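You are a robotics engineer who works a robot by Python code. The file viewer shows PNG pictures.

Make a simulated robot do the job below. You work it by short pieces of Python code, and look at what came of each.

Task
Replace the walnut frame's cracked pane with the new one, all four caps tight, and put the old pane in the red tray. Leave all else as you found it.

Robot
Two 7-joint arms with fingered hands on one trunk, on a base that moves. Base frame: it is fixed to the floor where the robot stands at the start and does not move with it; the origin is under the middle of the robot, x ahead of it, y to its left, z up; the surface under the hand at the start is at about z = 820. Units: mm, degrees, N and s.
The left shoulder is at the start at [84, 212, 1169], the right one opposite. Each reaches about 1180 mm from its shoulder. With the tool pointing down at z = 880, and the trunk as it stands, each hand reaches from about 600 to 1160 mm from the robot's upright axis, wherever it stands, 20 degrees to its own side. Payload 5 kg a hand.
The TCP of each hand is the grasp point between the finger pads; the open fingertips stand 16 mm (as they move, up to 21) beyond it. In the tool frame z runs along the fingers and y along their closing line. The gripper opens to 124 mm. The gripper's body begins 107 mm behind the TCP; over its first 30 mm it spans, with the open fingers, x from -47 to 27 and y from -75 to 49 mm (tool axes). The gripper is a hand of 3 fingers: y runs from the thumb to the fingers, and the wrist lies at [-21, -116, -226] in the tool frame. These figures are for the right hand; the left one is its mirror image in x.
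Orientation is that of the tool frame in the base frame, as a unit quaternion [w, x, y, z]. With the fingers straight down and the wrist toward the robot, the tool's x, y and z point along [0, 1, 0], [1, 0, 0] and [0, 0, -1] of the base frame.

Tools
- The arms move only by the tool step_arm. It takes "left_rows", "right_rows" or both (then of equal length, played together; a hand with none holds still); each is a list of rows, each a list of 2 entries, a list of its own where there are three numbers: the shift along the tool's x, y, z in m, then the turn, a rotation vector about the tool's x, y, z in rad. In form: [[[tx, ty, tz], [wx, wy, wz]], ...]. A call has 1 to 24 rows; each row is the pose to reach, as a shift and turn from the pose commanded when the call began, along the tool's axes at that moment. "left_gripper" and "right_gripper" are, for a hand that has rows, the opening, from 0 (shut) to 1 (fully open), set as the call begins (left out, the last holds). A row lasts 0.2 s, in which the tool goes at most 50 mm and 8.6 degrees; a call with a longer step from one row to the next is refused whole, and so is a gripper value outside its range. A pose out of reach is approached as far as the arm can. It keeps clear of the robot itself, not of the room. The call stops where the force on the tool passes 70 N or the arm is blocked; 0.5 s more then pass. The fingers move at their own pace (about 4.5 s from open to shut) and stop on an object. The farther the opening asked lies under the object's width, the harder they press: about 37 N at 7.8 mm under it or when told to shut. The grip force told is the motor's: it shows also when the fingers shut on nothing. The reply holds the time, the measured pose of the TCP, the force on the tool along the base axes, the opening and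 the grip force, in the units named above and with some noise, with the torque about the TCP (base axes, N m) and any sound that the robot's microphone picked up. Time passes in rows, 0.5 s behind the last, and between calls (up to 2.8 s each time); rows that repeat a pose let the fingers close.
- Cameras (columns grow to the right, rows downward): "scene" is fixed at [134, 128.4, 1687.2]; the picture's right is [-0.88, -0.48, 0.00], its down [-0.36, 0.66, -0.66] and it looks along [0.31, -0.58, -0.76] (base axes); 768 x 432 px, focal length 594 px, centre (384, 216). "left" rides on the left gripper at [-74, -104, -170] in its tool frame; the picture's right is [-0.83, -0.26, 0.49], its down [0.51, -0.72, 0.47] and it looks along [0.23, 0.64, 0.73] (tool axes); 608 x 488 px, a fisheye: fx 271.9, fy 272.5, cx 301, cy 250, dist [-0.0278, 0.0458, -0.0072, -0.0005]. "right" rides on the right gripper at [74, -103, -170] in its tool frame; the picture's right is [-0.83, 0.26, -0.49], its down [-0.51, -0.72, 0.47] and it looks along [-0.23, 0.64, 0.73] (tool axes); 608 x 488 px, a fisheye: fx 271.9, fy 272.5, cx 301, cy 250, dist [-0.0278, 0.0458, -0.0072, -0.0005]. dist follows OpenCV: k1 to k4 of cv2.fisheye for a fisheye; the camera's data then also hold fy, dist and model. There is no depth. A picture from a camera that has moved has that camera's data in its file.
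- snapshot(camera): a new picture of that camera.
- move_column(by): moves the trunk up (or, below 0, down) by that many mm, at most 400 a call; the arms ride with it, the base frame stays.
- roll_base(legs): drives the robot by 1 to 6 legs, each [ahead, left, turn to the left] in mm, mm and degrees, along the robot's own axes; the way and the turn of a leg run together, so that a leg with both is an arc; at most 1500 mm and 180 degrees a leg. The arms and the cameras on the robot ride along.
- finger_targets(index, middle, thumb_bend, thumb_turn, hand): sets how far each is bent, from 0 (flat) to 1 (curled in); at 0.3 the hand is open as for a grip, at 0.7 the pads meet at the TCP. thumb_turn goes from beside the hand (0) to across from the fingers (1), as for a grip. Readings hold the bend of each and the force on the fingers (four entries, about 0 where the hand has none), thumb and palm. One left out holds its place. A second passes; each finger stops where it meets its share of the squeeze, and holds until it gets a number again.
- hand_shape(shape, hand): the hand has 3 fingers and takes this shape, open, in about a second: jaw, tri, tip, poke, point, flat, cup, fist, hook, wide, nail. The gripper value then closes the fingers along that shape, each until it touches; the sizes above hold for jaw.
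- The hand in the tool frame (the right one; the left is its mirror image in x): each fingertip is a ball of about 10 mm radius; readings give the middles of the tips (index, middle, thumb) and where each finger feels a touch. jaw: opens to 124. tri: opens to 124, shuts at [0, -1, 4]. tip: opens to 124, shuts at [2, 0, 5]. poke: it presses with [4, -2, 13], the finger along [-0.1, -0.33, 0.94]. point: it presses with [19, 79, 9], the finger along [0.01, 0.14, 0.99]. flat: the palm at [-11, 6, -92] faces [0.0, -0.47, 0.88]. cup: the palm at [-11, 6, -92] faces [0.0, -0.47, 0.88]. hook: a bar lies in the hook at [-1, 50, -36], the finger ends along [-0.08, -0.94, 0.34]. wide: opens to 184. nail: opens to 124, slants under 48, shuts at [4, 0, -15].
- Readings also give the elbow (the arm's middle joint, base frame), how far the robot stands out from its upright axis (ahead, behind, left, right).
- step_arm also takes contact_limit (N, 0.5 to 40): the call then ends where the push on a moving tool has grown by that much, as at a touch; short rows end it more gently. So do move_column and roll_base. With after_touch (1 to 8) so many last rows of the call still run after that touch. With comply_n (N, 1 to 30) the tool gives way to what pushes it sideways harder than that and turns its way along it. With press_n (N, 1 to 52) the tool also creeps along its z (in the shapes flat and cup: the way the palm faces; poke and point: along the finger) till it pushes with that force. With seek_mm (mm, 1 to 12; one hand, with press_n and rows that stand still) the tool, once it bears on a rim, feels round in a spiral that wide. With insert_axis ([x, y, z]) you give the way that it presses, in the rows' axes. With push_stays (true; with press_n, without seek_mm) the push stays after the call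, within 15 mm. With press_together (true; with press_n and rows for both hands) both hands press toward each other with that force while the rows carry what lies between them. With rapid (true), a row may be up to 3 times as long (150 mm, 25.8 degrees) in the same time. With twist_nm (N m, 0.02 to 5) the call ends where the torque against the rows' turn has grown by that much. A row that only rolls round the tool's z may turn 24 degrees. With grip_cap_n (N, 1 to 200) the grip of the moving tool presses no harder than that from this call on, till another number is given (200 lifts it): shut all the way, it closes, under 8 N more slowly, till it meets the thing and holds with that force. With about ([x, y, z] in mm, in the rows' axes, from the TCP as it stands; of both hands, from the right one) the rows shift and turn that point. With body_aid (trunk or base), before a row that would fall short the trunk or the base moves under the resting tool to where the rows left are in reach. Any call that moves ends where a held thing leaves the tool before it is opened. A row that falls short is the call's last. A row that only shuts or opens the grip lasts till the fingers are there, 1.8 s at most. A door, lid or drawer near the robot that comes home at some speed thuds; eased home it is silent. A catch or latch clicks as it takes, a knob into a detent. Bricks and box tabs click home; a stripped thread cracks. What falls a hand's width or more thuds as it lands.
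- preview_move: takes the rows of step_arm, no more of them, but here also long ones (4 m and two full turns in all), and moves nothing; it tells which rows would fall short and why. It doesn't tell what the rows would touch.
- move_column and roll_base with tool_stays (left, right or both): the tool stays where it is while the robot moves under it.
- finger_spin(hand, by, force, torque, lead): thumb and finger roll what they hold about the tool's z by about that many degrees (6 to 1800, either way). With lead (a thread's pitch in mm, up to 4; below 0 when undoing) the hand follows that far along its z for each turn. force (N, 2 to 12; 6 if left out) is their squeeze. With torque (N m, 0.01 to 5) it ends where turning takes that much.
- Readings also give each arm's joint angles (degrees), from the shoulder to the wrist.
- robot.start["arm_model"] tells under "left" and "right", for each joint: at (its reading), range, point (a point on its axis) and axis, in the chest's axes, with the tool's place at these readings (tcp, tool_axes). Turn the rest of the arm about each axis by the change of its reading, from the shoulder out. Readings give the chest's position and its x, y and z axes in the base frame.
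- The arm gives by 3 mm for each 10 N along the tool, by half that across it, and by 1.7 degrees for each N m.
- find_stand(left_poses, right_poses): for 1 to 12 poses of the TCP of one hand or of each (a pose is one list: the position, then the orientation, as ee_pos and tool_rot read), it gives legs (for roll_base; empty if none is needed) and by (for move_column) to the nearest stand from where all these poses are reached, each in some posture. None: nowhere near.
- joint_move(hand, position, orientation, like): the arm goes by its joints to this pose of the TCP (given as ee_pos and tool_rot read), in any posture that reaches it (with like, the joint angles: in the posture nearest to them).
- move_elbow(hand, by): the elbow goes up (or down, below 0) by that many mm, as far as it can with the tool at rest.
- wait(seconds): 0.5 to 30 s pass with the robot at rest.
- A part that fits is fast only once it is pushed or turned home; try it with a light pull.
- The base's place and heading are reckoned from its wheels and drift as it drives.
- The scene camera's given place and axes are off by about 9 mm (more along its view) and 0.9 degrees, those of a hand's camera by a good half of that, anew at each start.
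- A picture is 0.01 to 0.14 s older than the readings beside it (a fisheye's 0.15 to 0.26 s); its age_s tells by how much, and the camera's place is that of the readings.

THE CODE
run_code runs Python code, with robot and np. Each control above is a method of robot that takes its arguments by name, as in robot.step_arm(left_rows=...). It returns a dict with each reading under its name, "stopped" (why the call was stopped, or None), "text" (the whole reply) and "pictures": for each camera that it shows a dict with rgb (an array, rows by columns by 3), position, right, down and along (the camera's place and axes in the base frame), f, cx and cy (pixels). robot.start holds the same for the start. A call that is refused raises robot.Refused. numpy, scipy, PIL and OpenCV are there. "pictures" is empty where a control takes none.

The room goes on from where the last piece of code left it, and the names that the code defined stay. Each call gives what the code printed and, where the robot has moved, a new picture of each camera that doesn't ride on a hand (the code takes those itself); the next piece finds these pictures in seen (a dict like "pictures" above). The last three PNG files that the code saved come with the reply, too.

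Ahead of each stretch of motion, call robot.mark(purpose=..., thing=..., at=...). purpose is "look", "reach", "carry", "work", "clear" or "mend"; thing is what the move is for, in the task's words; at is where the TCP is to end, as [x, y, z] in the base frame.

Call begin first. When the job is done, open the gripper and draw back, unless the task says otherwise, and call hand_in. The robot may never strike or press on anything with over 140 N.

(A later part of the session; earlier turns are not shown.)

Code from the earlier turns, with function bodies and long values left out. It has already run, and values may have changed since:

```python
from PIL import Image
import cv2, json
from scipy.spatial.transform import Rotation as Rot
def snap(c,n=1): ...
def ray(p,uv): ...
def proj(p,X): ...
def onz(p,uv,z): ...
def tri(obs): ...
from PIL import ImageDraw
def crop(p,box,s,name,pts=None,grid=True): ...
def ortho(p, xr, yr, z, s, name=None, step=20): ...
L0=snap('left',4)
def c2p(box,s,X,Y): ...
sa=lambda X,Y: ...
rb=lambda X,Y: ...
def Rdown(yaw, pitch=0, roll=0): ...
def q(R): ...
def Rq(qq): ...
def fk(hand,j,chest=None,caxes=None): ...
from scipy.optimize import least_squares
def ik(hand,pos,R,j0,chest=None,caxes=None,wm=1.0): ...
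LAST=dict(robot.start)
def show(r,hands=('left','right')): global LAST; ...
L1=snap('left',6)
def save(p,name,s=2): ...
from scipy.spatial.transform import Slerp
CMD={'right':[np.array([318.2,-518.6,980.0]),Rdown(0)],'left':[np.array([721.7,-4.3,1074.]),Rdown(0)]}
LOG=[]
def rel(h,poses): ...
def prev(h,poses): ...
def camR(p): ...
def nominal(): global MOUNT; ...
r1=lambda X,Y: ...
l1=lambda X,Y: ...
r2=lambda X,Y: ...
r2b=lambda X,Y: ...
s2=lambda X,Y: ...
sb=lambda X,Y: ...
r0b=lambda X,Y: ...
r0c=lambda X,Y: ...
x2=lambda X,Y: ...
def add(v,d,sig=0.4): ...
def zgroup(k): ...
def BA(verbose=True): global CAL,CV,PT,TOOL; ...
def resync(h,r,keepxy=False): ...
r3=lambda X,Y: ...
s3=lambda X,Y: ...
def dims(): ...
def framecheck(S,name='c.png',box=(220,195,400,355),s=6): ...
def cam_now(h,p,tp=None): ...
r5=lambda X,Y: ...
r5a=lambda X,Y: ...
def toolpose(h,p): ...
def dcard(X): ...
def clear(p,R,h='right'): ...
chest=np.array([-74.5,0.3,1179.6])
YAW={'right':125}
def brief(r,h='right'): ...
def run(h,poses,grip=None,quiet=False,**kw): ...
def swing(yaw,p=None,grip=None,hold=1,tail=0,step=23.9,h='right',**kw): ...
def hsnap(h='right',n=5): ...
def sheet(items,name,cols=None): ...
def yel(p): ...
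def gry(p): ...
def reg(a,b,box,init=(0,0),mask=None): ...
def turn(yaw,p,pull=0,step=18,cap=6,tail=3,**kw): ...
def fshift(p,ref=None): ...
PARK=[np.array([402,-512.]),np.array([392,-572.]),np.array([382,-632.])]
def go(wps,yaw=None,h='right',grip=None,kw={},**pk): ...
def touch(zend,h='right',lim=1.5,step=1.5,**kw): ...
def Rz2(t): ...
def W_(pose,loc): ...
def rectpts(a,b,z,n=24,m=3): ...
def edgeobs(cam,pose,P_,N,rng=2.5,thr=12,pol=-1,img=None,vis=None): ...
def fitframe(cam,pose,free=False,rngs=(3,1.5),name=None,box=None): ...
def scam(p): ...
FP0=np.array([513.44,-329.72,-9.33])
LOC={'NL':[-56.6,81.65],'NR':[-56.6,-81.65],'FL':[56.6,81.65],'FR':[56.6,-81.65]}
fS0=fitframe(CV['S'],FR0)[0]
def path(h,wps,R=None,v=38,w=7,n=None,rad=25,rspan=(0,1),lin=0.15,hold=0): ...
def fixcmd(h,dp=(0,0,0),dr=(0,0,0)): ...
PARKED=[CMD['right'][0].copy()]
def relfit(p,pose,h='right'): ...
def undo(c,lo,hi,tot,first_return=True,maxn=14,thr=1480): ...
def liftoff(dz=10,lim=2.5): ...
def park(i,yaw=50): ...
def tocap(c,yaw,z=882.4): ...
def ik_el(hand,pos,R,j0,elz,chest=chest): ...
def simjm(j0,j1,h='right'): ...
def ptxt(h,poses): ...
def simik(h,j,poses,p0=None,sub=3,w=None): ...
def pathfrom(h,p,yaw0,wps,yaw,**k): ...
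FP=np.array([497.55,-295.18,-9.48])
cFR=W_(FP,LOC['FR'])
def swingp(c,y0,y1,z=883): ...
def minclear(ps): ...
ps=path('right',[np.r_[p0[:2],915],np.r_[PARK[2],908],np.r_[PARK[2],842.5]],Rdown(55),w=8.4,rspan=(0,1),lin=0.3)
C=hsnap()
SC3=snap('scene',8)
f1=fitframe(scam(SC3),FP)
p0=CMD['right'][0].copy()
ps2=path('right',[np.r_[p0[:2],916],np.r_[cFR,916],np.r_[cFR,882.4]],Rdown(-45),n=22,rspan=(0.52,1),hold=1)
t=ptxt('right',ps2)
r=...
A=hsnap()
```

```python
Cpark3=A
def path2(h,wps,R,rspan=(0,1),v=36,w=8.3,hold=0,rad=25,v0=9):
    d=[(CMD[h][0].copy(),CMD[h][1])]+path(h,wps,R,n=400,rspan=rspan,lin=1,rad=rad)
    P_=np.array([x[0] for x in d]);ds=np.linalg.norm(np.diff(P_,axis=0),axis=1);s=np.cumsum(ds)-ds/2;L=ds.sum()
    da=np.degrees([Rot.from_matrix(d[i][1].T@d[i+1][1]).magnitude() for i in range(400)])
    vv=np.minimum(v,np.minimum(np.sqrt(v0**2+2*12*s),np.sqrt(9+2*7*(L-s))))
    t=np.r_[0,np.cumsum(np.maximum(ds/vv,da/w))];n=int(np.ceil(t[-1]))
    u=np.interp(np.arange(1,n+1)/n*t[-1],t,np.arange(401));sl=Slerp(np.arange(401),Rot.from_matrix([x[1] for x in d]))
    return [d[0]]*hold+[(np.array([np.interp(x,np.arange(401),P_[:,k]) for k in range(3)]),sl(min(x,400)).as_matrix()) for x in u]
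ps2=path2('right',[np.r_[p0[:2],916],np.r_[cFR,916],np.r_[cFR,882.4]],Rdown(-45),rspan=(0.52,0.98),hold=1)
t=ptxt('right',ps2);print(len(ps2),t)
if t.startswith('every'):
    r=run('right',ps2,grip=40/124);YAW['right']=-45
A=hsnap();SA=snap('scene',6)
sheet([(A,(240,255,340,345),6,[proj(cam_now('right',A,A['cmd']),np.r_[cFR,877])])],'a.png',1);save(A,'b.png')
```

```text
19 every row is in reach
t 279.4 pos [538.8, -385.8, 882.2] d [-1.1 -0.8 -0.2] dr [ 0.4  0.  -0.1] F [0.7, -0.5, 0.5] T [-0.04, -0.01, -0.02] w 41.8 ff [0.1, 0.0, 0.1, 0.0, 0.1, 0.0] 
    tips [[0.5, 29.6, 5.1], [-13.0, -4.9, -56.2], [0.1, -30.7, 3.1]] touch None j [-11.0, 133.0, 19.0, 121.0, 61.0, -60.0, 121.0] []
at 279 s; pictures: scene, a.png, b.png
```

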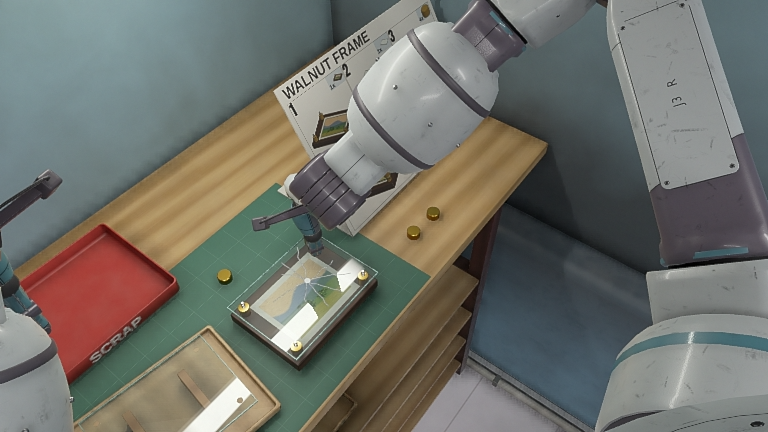

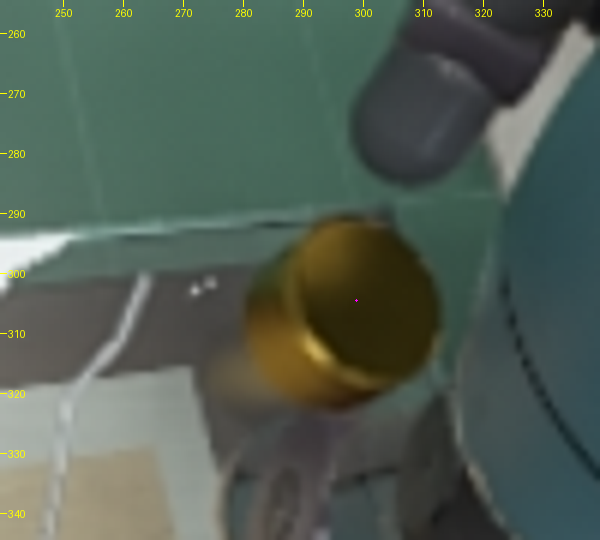

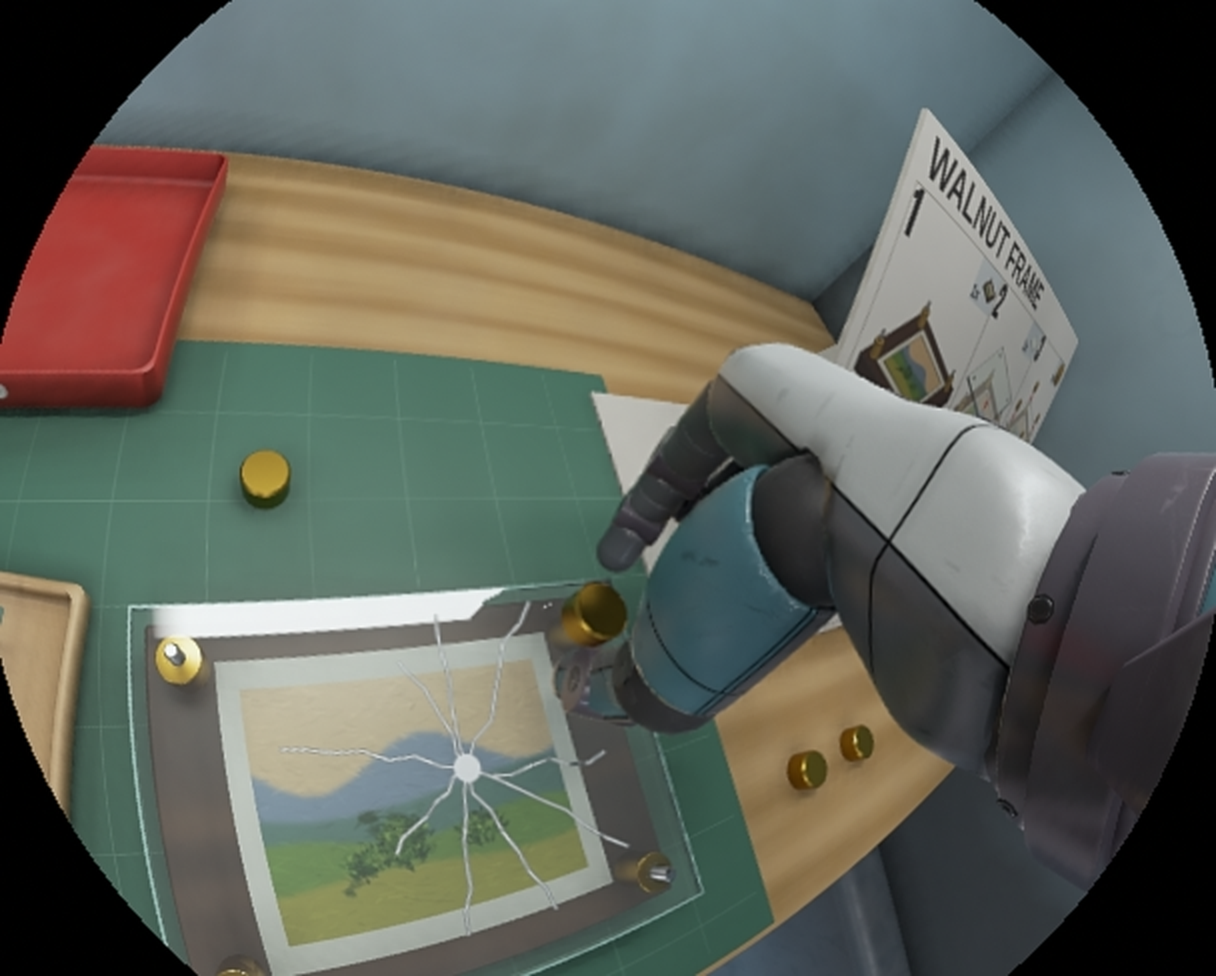

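```python
Afr=A
robot.mark(purpose='work',thing='far right cap',at=[float(cFR[0]),float(cFR[1]),886])
print(clear(np.r_[cFR,882],Rdown(74)),ptxt('right',[(np.r_[cFR,883],Rdown(y)) for y in (15,74,15,-45,15,74)]))
tot=undo(cFR,-45,74,0,first_return=False,maxn=2)
SB=snap('scene',6);print(FP0+fitframe(scam(SB),FP)[0]-fS0);B=hsnap();save(B,'b.png')
```

```text
('thumb2', 18) every row is in reach
119 282.6 d [ 0.1 -0.8  0.3] F [2.7, 1.0, -0.9] Tz -0.03 w 24.4 [[2.5, 12.8, 4.1], None, [0.1, -11.0, 3.7]] [-10.0, 140.0, -0.0, 98.0, 12.0, 41.0, 69.0]
238 288.2 d [-0.6 -0.2 -0.5] F [2.4, 1.6, -0.1] Tz -0.03 w 21.2 [[1.5, 12.9, 4.8], None, [-0.1, -11.3, 4.2]] [-10.0, 137.0, 2.0, 98.0, 6.0, 40.0, 74.0]
[ 497.93 -294.12   -8.89]
at 288 s; pictures: scene, b.png
```

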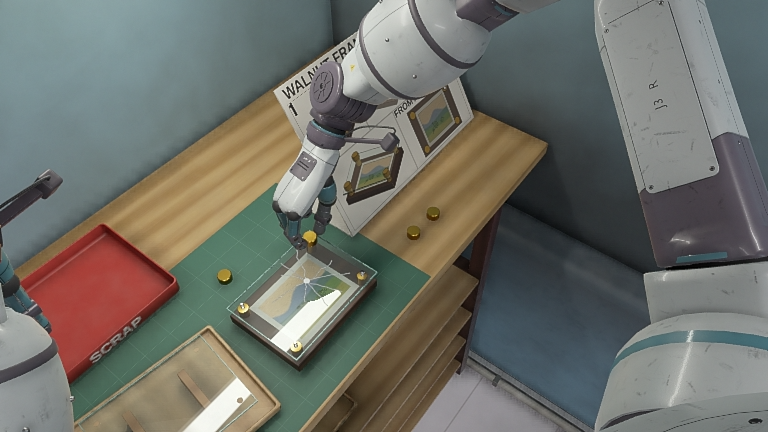

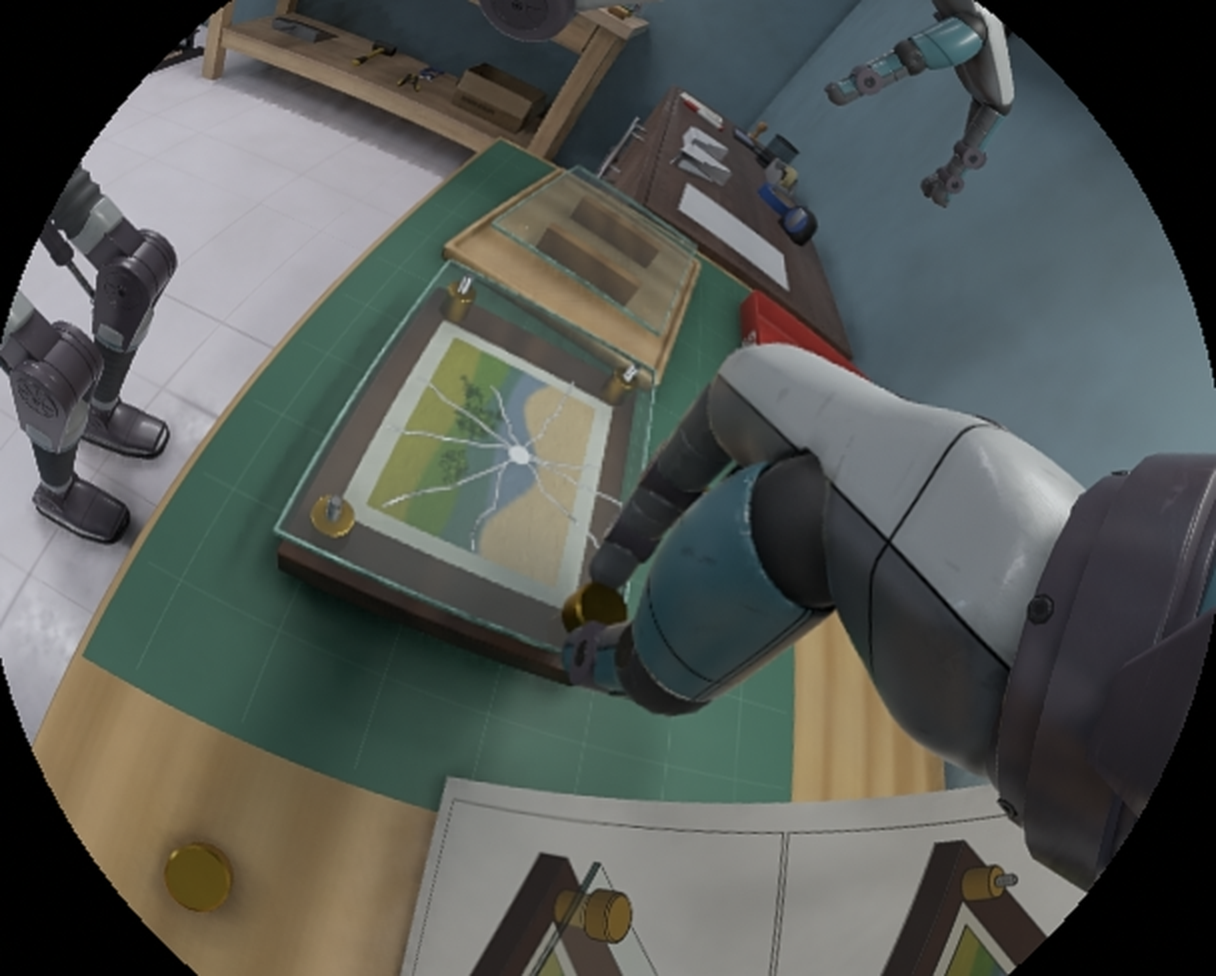

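```python
FP=FP0+fitframe(scam(SB),FP)[0]-fS0;cFR=W_(FP,LOC['FR']);print(cFR)
for k in range(5):
    t0=tot;tot=undo(cFR,-45,74,tot,maxn=3)
    SB=snap('scene',6);FP=FP0+fitframe(scam(SB),FP)[0]-fS0;cFR=W_(FP,LOC['FR']);print(FP,cFR)
    free=tot>=1480 and LAST.get('right_mean force',[0,0,-9])[2]>-1.3
    if free or tot-t0<3*119 or tot>1700: break
B=hsnap()
if free:
    robot.mark(purpose='carry',thing='far right cap',at=[float(cFR[0]),float(cFR[1]),897])
    r=liftoff()
B2=hsnap()
sheet([(B,(240,255,340,345),6,None),(B2,(240,255,340,345),6,None)],'a.png')
```

```text
[ 541.23 -383.54]
357 293.9 d [ 0.1  1.4 -0.4] F [-0.1, 0.9, 0.3] Tz 0.0 w 21.4 [[0.1, 13.0, 4.6], None, [0.1, -12.0, 3.8]] [-10.0, 137.0, 2.0, 98.0, 6.0, 40.0, 73.0]
476 299.8 d [-0.3 -0.4 -2.1] F [1.7, 1.9, 0.6] Tz 0.02 w 21.9 [[0.7, 13.2, 4.9], None, [-2.0, -11.1, 2.5]] [-10.0, 137.0, 3.0, 98.0, 6.0, 41.0, 74.0]
595 305.0 d [-0.6 -0.9 -0.5] F [2.9, 0.6, -0.6] Tz -0.01 w 18.7 [[1.8, 13.9, 5.1], None, [1.4, -11.2, 3.7]] [-10.0, 137.0, 3.0, 98.0, 6.0, 41.0, 74.0]
[ 496.89 -292.01   -8.87] [ 540.23 -381.41]
714 310.4 d [ 1.5  0.  -1.1] F [2.9, 1.8, -0.3] Tz -0.03 w 17.5 [[1.9, 13.6, 5.8], None, [0.0, -10.9, 4.0]] [-10.0, 138.0, 2.0, 98.0, 7.0, 40.0, 73.0]
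833 315.7 d [-0.4 -1.4 -1. ] F [4.0, 0.6, 0.5] Tz -0.05 w 20.6 [[1.5, 13.4, 5.5], None, [-0.1, -11.2, 3.6]] [-10.0, 139.0, 1.0, 98.0, 9.0, 41.0, 71.0]
952 321.0 d [-0.5  2.  -1.2] F [1.8, 2.3, 0.1] Tz -0.03 w 16.5 [[2.3, 11.8, 6.0], None, [-0.9, -13.0, 3.8]] [-10.0, 137.0, 3.0, 99.0, 6.0, 40.0, 73.0]
[ 496.96 -291.25   -8.63] [ 540.67 -380.46]
1071 326.2 d [-0.6  0.9 -1.5] F [1.9, -0.3, -0.2] Tz -0.02 w 21.3 [[1.1, 13.8, 5.2], None, [-0.2, -11.6, 3.2]] [-10.0, 137.0, 3.0, 98.0, 6.0, 40.0, 73.0]
1190 331.6 d [-1.   0.6 -1.2] F [1.9, 1.9, -0.4] Tz -0.01 w 24.0 [[0.9, 13.9, 4.4], None, [-1.8, -10.9, 3.2]] [-10.0, 138.0, 3.0, 98.0, 6.0, 40.0, 74.0]
1309 337.2 d [-1.1  0.6 -1.6] F [1.7, 0.5, -0.1] Tz 0.02 w 17.6 [[1.1, 13.0, 5.9], None, [0.1, -11.9, 3.8]] [-10.0, 138.0, 2.0, 98.0, 8.0, 41.0, 72.0]
[ 495.9  -290.27   -8.96] [ 539.1  -379.73]
1428 342.8 d [-0.6  0.2 -1.2] F [1.8, 0.6, -0.3] Tz -0.01 w 20.9 [[0.6, 13.1, 4.3], None, [-1.7, -10.8, 2.9]] [-10.0, 138.0, 2.0, 99.0, 9.0, 40.0, 72.0]
1547 349.0 d [ 0.9 -1.6 -2.7] F [1.92, 0.45, -0.39] Tz -0.01 w 21.3 [[1.4, 15.3, 5.4], None, [-1.1, -9.5, 2.7]] [-10.0, 137.0, 3.0, 99.0, 5.0, 40.0, 74.0]
free
[ 495.51 -287.7    -8.01] [ 540.17 -376.44]
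t 350.9 pos [538.9, -378.3, 896.2] d [-0.2  1.4 -0.1] dr [-0.1 -0.1  0. ] F [0.4, 0.2, -0.1] T [0.01, -0.04, -0.01] w 21.3 ff [5.3, 0.0, 0.0, 0.1, 5.3, 0.1] 
    tips [[2.3, 22.1, 5.4], [-12.0, -2.1, -71.5], [0.4, -18.5, 2.7]] touch [[2.4, 14.9, 5.8], None, [0.3, -9.3, 2.2]] j [-9.0, 135.0, 5.0, 99.0, 0.0, 41.0, 79.0] []
at 351 s; pictures: scene, a.png
```

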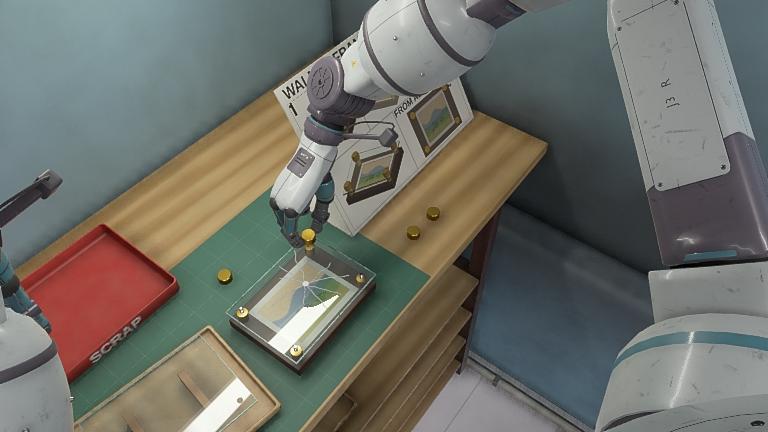

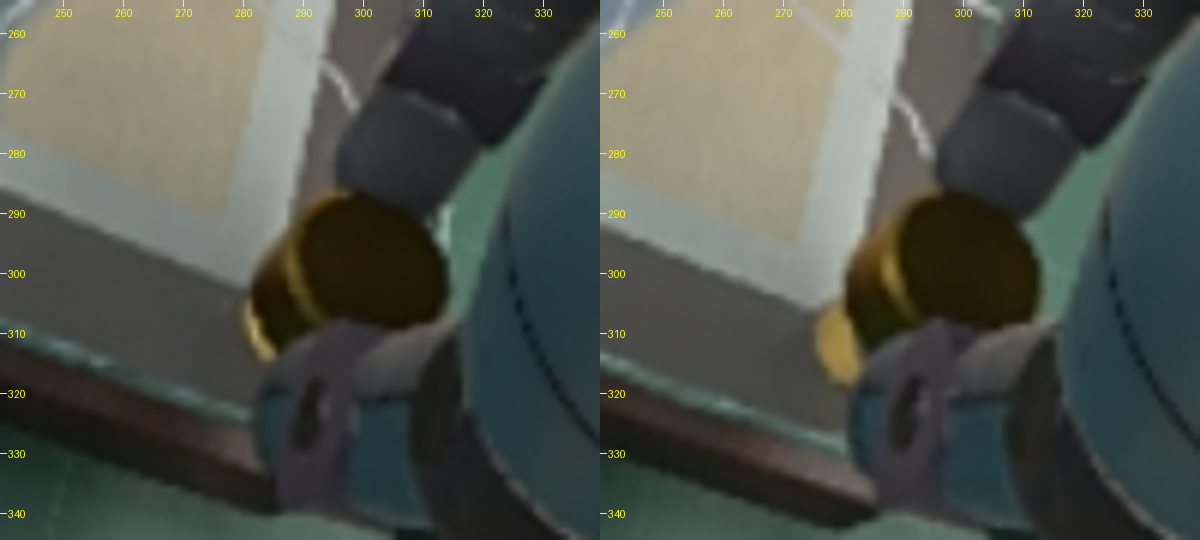

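```python
SB=snap('scene',8);FP=FP0+fitframe(scam(SB),FP)[0]-fS0;print(FP,relfit(B2,FP))
crop(L0,(335,235,565,445),6,'a.png');crop(SB,(0,210,200,410),6,'b.png')
jl=LAST['left_joint angles'];pp=np.array([721,-4,1074.]);yw=0
for nm,wps,y in [('frame',[[FP[0],FP[1],940],[FP[0],FP[1],858]],FP[2]),('lift',[[FP[0],FP[1],930]],FP[2]),('tray',[[825,-105,930],[825,-105,832]],-9.5),('new',[[825,-105,930],[560,-36,930],[560,-36,850]],-17.7),('frame',[[560,-36,910],[FP[0],FP[1],910],[FP[0],FP[1],858]],FP[2])]:
    ps=pathfrom('left',pp,yw,wps,y);jl=simik('left',jl,ps);pp=np.array(wps[-1],float);yw=y
    f=fk('left',jl,chest);print(nm,np.round(jl),np.round(f[0]-pp),'elbow',np.round(f[2][3]),np.round(f[2][4]))
for pw,yaw in [([440,-515,930],40),([440,-515,930],30),([450,-500,920],40)]:
    c=cam_now('right',B2,(np.array(pw,float),Rdown(yaw)))
    ps=path2('right',[np.r_[CMD['right'][0][:2],925],pw],Rdown(yaw))
    print(pw,yaw,c['position'],[np.round(proj(c,W_(FP,LOC[k]+[865]))).tolist() for k in LOC],minclear(ps),np.round(simik('right',LAST['right_joint angles'],ps)))
```

```text
[ 495.38 -287.76   -8.14] (array([ 495.62, -287.25,   -8.16]), 56, 92)
frame [  77.   -8.  -58.  100.    6. -107.   54.] [-0.  0. -0.] elbow [289. 115. 852.] [338.  -9. 911.]
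lift [  82.  -11.  -55.  101.    8. -113.   53.] [-0.  0. -0.] elbow [311.  94. 886.] [354. -25. 960.]
tray [ 91.  -0. -42.  62.  19. -76.  28.] [-0.  0. -0.] elbow [366. 184. 945.] [491. 112. 962.]
new [ 71.  17. -41. 115.  23. -98.  34.] [-0.  0. -0.] elbow [257. 327. 826.] [342. 228. 893.]
frame [  77.   -8.  -58.  100.    6. -107.   54.] [-0.  0. -0.] elbow [288. 114. 851.] [337.  -9. 911.]
[440, -515, 930] 40 [ 312.49 -529.84 1105.19] [[187.0, 115.0], [202.0, 200.0], [253.0, 122.0], [285.0, 199.0]] ('thumb2', 35) [ 19. 131. -26. 111.   5.  26.  90.]
[440, -515, 930] 30 [ 311.85 -507.47 1105.19] [[151.0, 117.0], [182.0, 206.0], [221.0, 115.0], [264.0, 192.0]] ('thumb2', 35) [ 20. 133. -27. 115.   9.  18.  95.]
[450, -500, 920] 40 [ 322.49 -514.84 1095.19] [[184.0, 115.0], [200.0, 206.0], [254.0, 123.0], [287.0, 204.0]] ('thumb2', 36) [ 16. 131. -23. 112.   6.  24.  91.]
at 351 s; pictures: a.png, b.png
```

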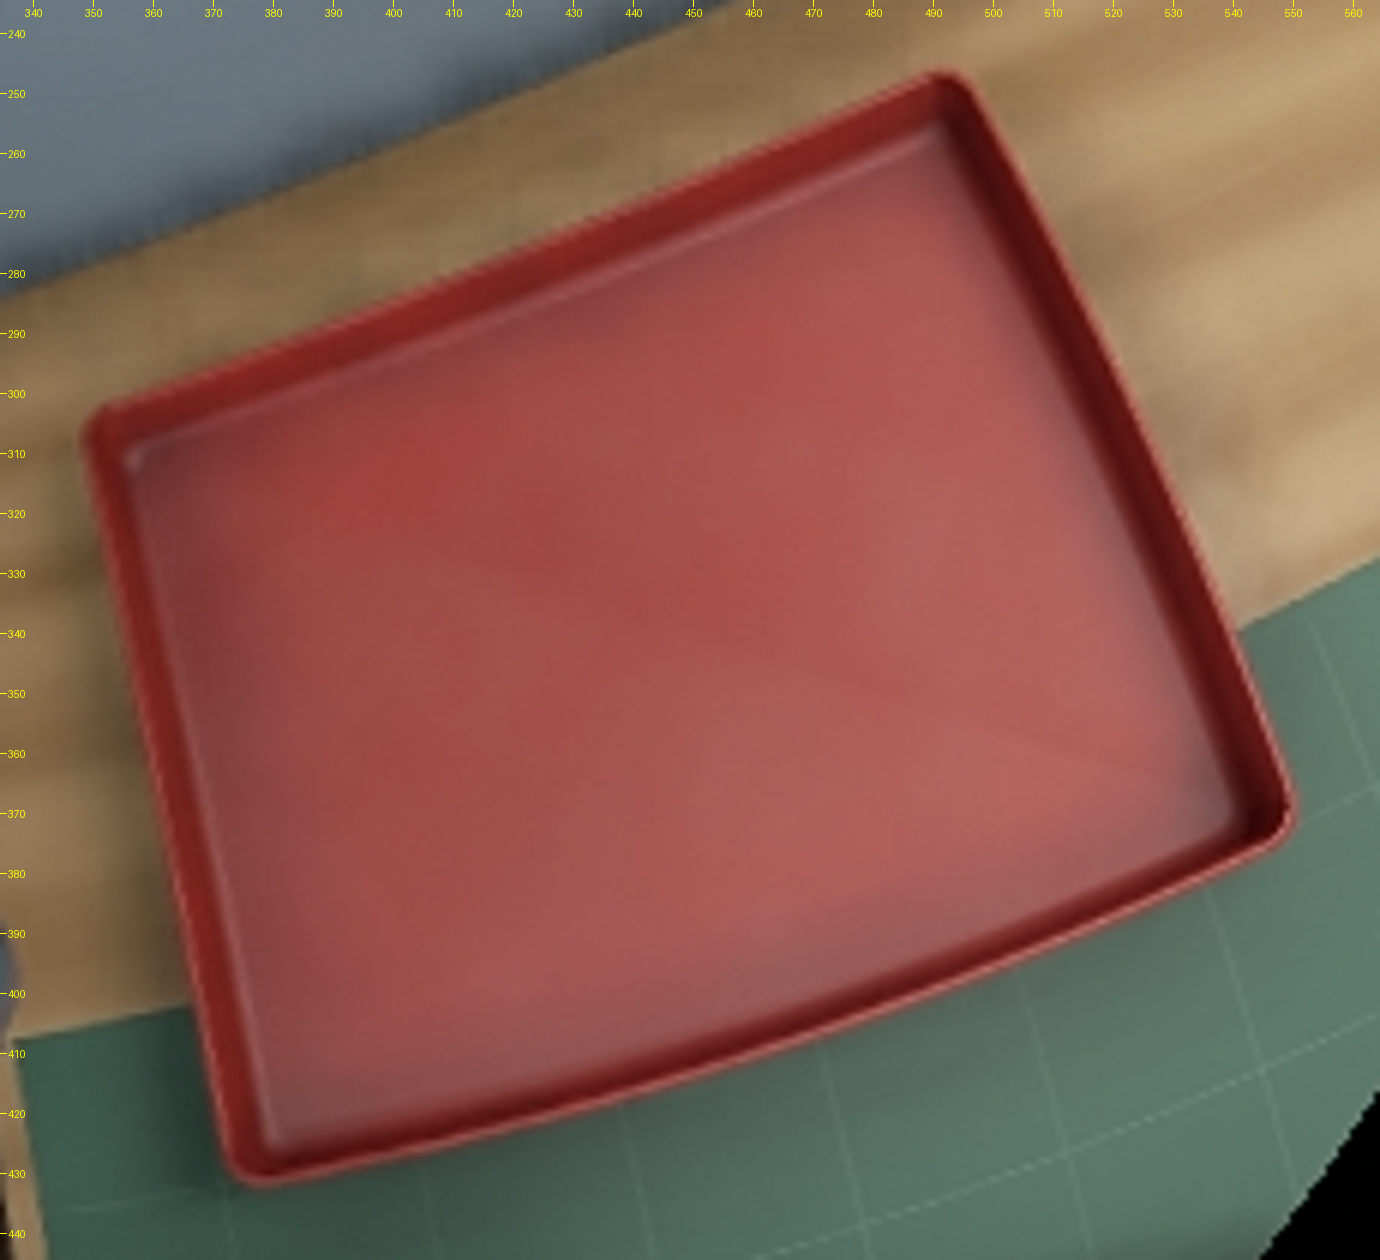

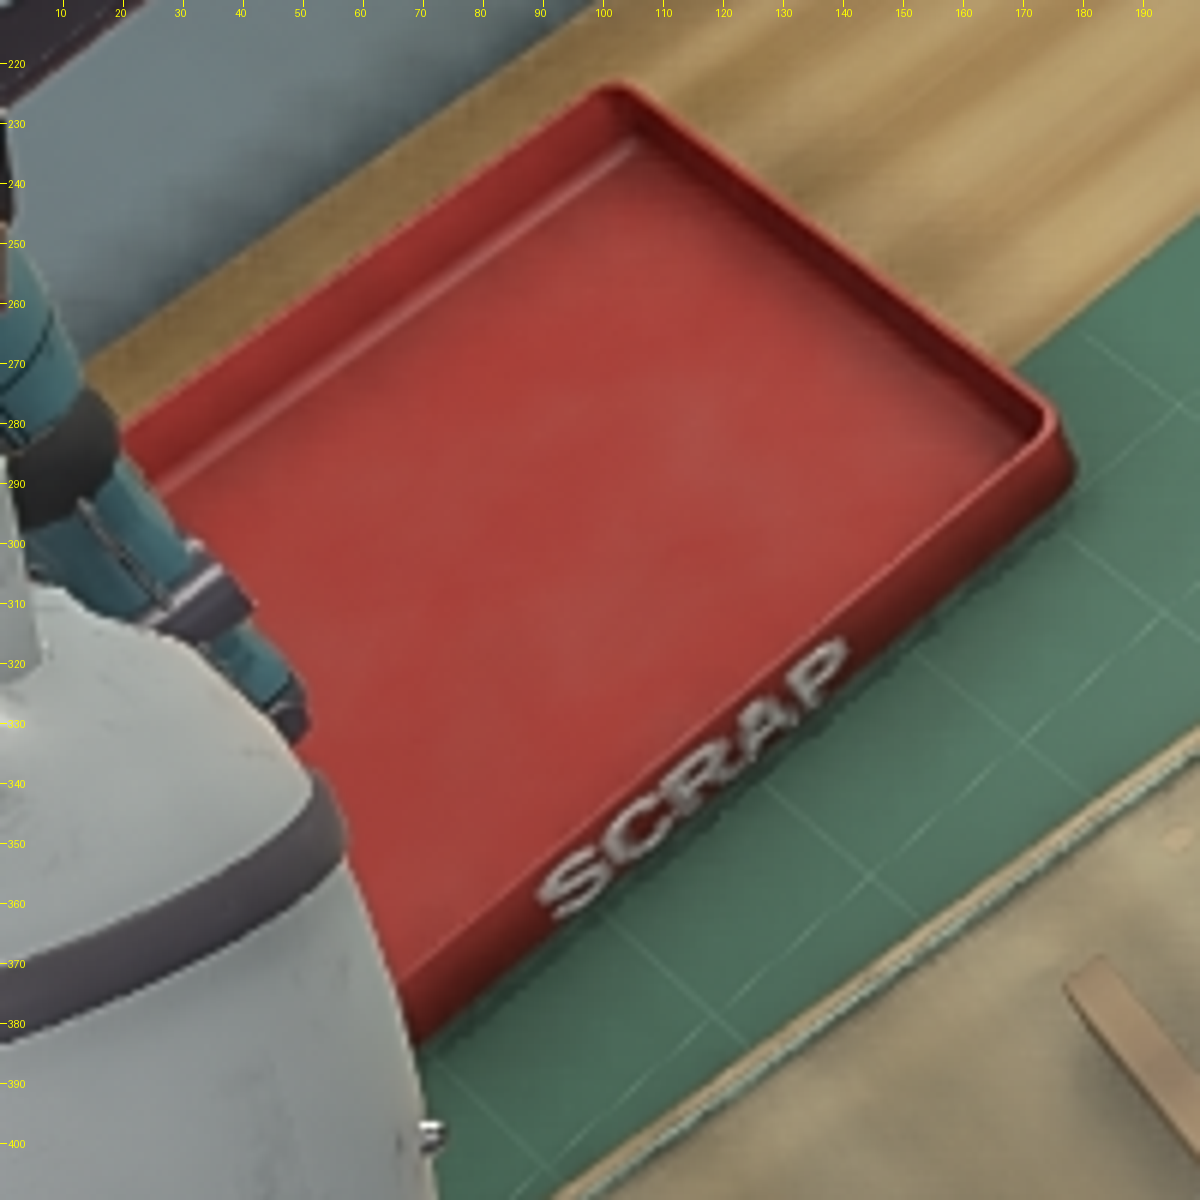

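```python
l0=lambda X,Y:c2p((335,235),6,X,Y); st=lambda X,Y:c2p((0,210),6,X,Y)
# outer rim edge points: (view, uv, axis, sign)
TO=[('L0',l0(200,368),0,1),('L0',l0(900,84),0,1),('L0',l0(1000,134),1,-1),('L0',l0(1280,748),1,-1),('L0',l0(1240,866),0,-1),('L0',l0(340,1178),0,-1),('L0',l0(190,1003),1,1),('L0',l0(95,500),1,1),
('S',st(560,112),0,1),('S',st(130,422),0,1),('S',st(660,104),1,-1),('S',st(1012,370),1,-1),('S',st(1000,480),0,-1),('S',st(420,966),0,-1),
('L1',l1(540,100),0,1),('L1',l1(130,280),0,1),('L1',l1(762,388),1,-1),('L1',l1(150,625),1,1),('L1',l1(740,512),0,-1),('L1',l1(240,702),0,-1)]
def f(x):
    return [((onz(CV[v],uv,x[5])[:2]-x[:2])@Rz2(x[2]))[a]-s*x[3+a] for v,uv,a,s in TO]
s=least_squares(f,[825,-105,-9.5,100,125,850]);print(s.x,s.fun);TRAY=s.x
ortho(CV['L0'],(680,980),(-280,60),s.x[5],3,'a.png');
```

```text
[ 824.89 -110.05   -9.68  104.49  129.82  850.83] [ 2.39  0.85  0.08  0.01  0.24 -0.67  0.47 -1.12  0.04 -0.15 -0.46 -0.86  0.56  1.46 -0.86 -2.25  1.24  0.65 -0.15 -1.43]
at 351 s; pictures: a.png
```

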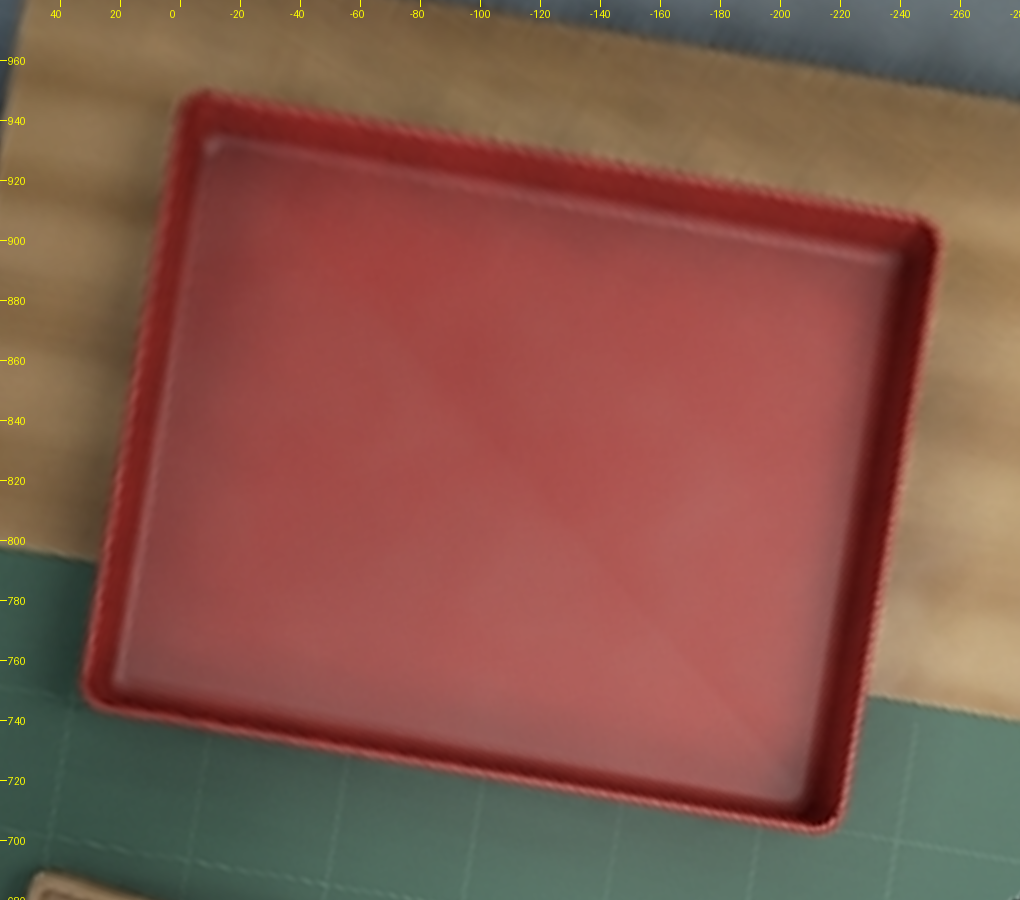

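```python
YAW['left']=0
lp=np.mean([l[3]['left_ee_pos'] for l in LOG[-40:]],0);lR=Rot.from_matrix([Rq(l[3]['left_tool_rot']) for l in LOG[-40:]]).mean().as_matrix()
print(lp,np.degrees(Rot.from_matrix(lR@Rdown(0).T).as_rotvec()));CMD['left']=[lp,lR]
L1['tp']=(lp.copy(),lR.copy())
def run2(pl,pr,gl=None,gr=None,**kw):
    n=max(len(pl),len(pr));pl=pl+[pl[-1]]*(n-len(pl));pr=pr+[pr[-1]]*(n-len(pr))
    a=dict(left_rows=rel('left',pl),right_rows=rel('right',pr))
    t=robot.preview_move(**a)['text'].split('\n')[0];print(t)
    if not t.startswith('every'): return None
    if gl is not None: a['left_gripper']=gl
    if gr is not None: a['right_gripper']=gr
    r=robot.step_arm(**a,**kw);d={k:v for k,v in r.items() if k!='pictures'};LAST.clear();LAST.update(d)
    for h,ps in (('left',pl),('right',pr)):
        CMD[h]=[np.array(ps[-1][0],float),ps[-1][1]];LOG.append((h,CMD[h][0].copy(),CMD[h][1].copy(),d));brief(r,h)
    return r
WAIT=np.array([445,-510,928.])
pr=path2('right',[np.r_[CMD['right'][0][:2],925],WAIT],Rdown(35))
pl=path2('left',[[FP[0],FP[1],925]],Rdown(FP[2]),v=36)
print(len(pl),len(pr),minclear(pr))
robot.mark(purpose='reach',thing='cracked pane',at=[float(FP[0]),float(FP[1]),858])
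r=show(robot.hand_shape(shape='wide',hand='left'),('left',))
r=run2(pl,pr,gl=170/184)
if r: YAW['right']=35;YAW['left']=FP[2]
L2=hsnap('left',8);R6=hsnap('right',8);S6=snap('scene',6)
save(L2,'a.png');save(R6,'b.png')
```

```text
[ 720.36   -3.13 1073.91] [-0.08  0.08  0.06]
14 9 ('thumb2', 35)
t: 351.8 | left_ee_pos: [720.2, -3.3, 1073.2] | left_tool_rot: [0.0, 0.707, 0.708, -0.001] | left_contact_force: [-0.1, 0.7, 0.0] | left_torque: [-0.01, -0.01, -0.01] | left_gripper_width: 180.9 | left_grasp_force: 0.1 | left_shape: wide | left_bend: [0.15, 0.18, 0.0, 1.0] | left_finger forces: [0.0, 0.0, 0.0, 0.0, 0.0, 0.0] | left_fingertips: [[-8.3, 99.8, -17.1], [15.8, 99.2, -15.6], [-1.7, -102.7, -18.1]] | left_joint angles: [96.4, 6.7, -32.5, 89.9, 20.8, -109.4, 34.4] | left_elbow: [385.6, 249.7, 990.7] | robot x, y, heading: [-141.3, 0.5, -0.1] | chest position: [-74.6, 0.6, 1180.7]

every row is in reach
t 355.1 pos [495.9, -287.4, 924.7] d [ 0.5  0.4 -0.3] dr [ 0.2 -0.  -0.1] F [-0.6, 0.0, 0.2] T [-0.01, -0.01, -0.01] w 169.7 ff [0.0, 0.0, 0.0, 0.0, 0.0, 0.1] 
    tips [[-7.8, 93.7, -12.0], [15.8, 94.4, -12.2], [0.9, -96.1, -12.2]] touch None j [108.0, 1.0, -80.0, 101.0, 40.0, -100.0, 82.0] []
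t 355.1 pos [445.1, -510.4, 927.6] d [ 0.1 -0.4 -0.4] dr [0.  0.3 0.1] F [-0.1, -0.1, -1.2] T [0.02, -0.01, 0.0] w 21.3 ff [5.2, 0.0, 0.2, 0.1, 5.1, 0.0] 
    tips [[2.3, 22.1, 5.4], [-12.0, -2.1, -71.5], [0.4, -18.5, 2.7]] touch [[0.9, 15.0, 5.2], None, [0.4, -9.2, 3.3]] j [18.0, 132.0, -25.0, 113.0, 7.0, 22.0, 93.0] []
at 355 s; pictures: scene, a.png, b.png
```

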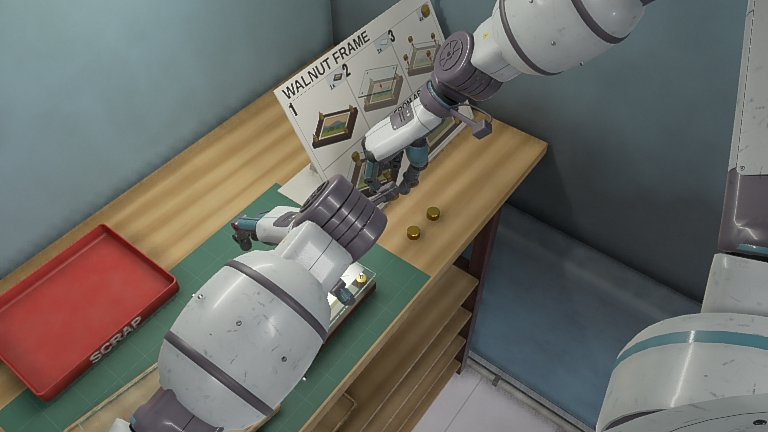

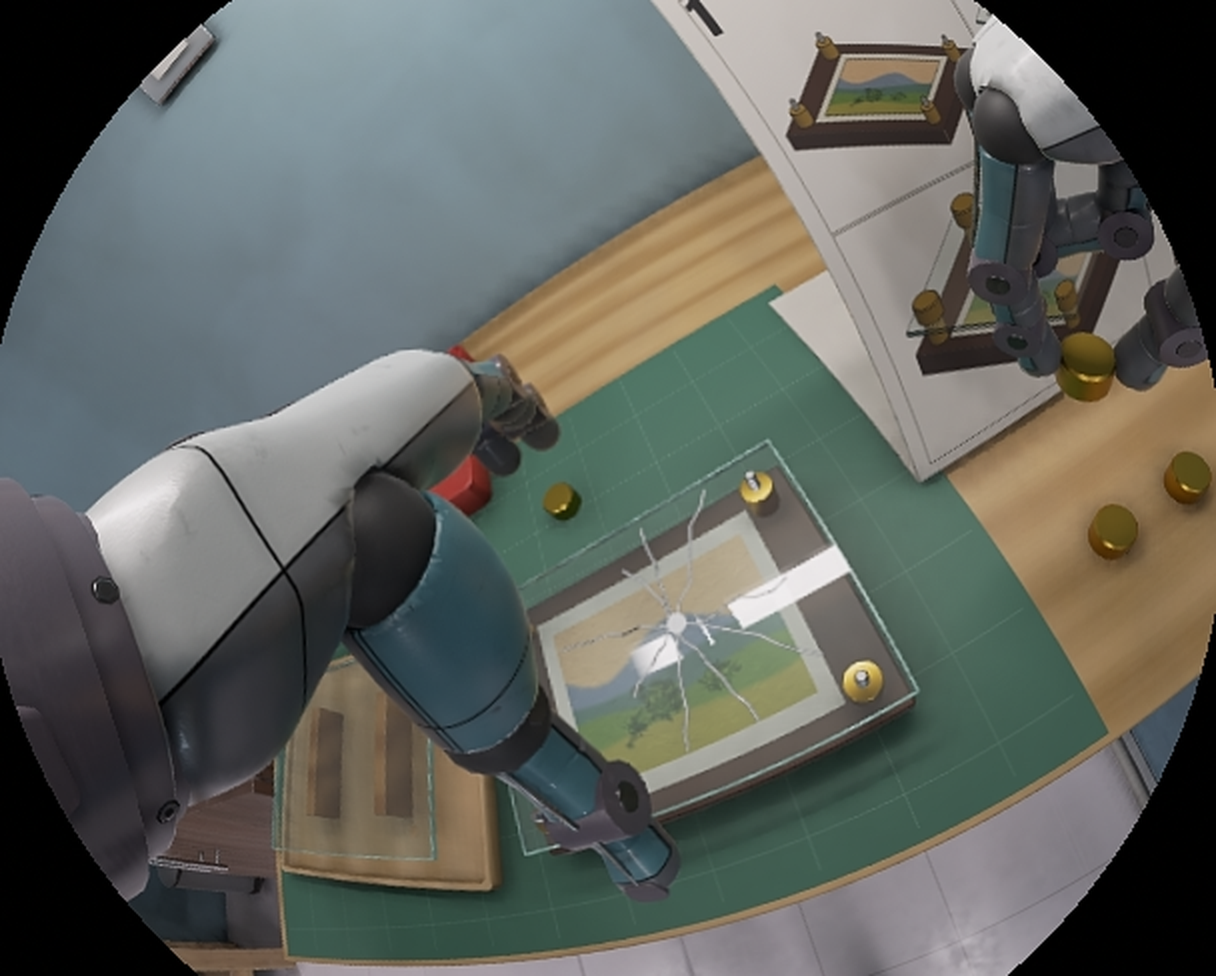

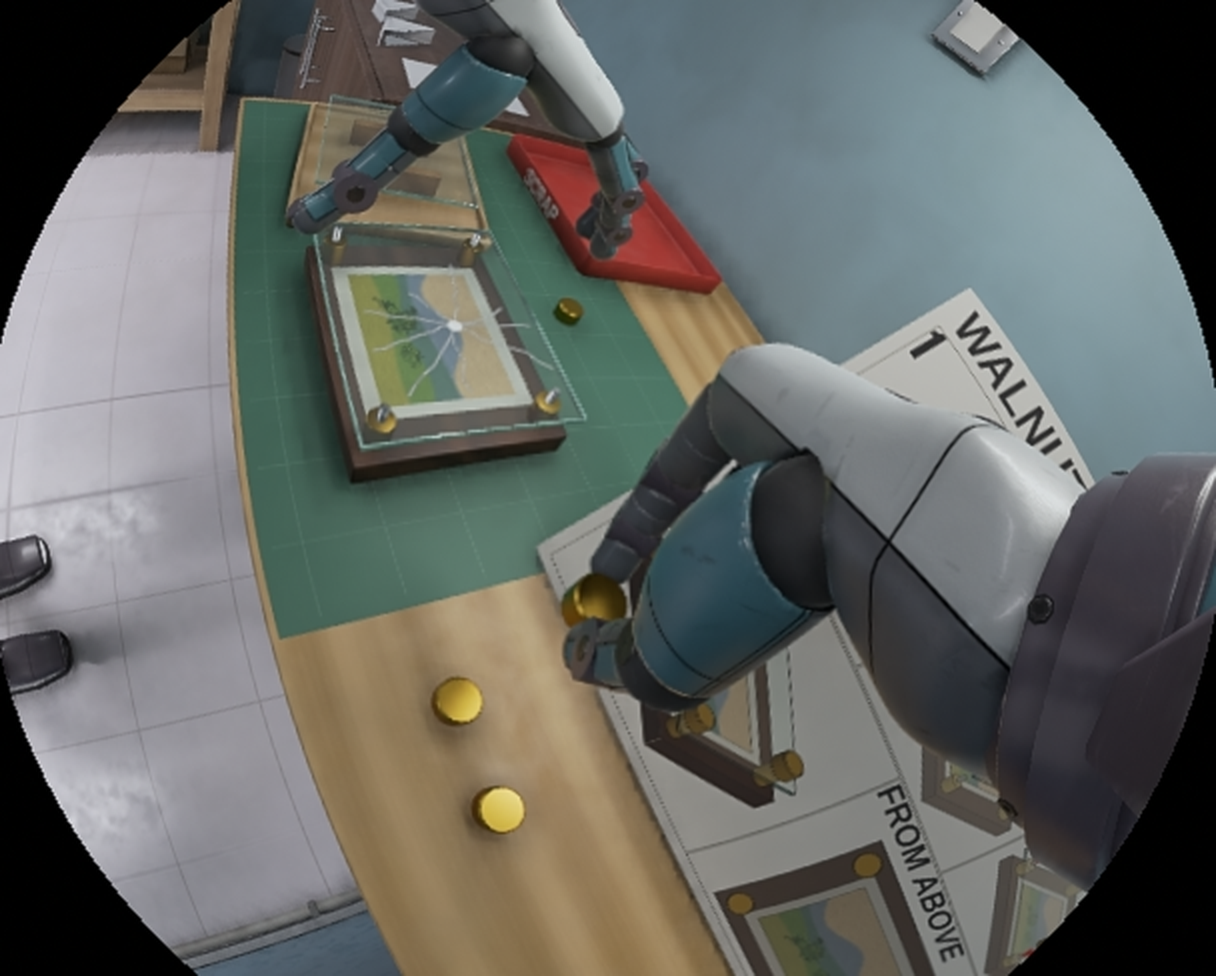

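```python
cR6=cam_now('right',R6,R6['cmd']);cL2=cam_now('left',L2,L2['cmd'])
def planeview(cam,p0,R,ur,vr,s,x=0,name=None,pts=None):
    us=ur[0]+(np.arange(int((ur[1]-ur[0])*s))+.5)/s;vs=vr[0]+(np.arange(int((vr[1]-vr[0])*s))+.5)/s
    V,U=np.meshgrid(vs,us,indexing='ij');X=p0+np.stack([np.full_like(U,x),U,V],-1)@R.T
    uv=proj(cam,X).astype(np.float32);im=Image.fromarray(cv2.remap(cam['rgb'],uv[...,0],uv[...,1],cv2.INTER_CUBIC));d=ImageDraw.Draw(im)
    for u in range(ur[0],ur[1],10): X=(u-ur[0])*s;d.line([X,0,X,6],fill='yellow');d.text((X-8,8),str(u),fill='yellow')
    for v in range(vr[0],vr[1],10): Y=(v-vr[0])*s;d.line([0,Y,6,Y],fill='yellow');d.text((8,Y-5),str(v),fill='yellow')
    for t in pts or []:
        if t is None: continue
        X=(t[1]-ur[0])*s;Y=(t[2]-vr[0])*s;d.ellipse([X-2,Y-2,X+2,Y+2],fill='magenta')
    im.save(name)
planeview(cR6,*CMD['left'],(-130,130),(-150,30),5,x=-5,name='a.png',pts=LAST['left_fingertips'])
pts=[proj(cL2,W_(FP,LOC[k]+[z])) for k in LOC for z in (860,874)]+[proj(cL2,W_(FP,[a*74.5,b*99.5,864])) for a in(-1,1) for b in(-1,1)]+[proj(cL2,PT[k]) for k in PT if k[:3] in('mat','new','car')]
crop(L2,(240,170,480,455),4,'b.png',pts)
print(fitframe(cL2,FP,rngs=(5,3,1.5)),fitframe(cR6,FP))
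```

```text
(array([ 493.03, -288.38,   -8.21]), 38, 77) (array([ 496.58, -288.6 ,   -8.27]), 92, 92)
at 355 s; pictures: a.png, b.png
```

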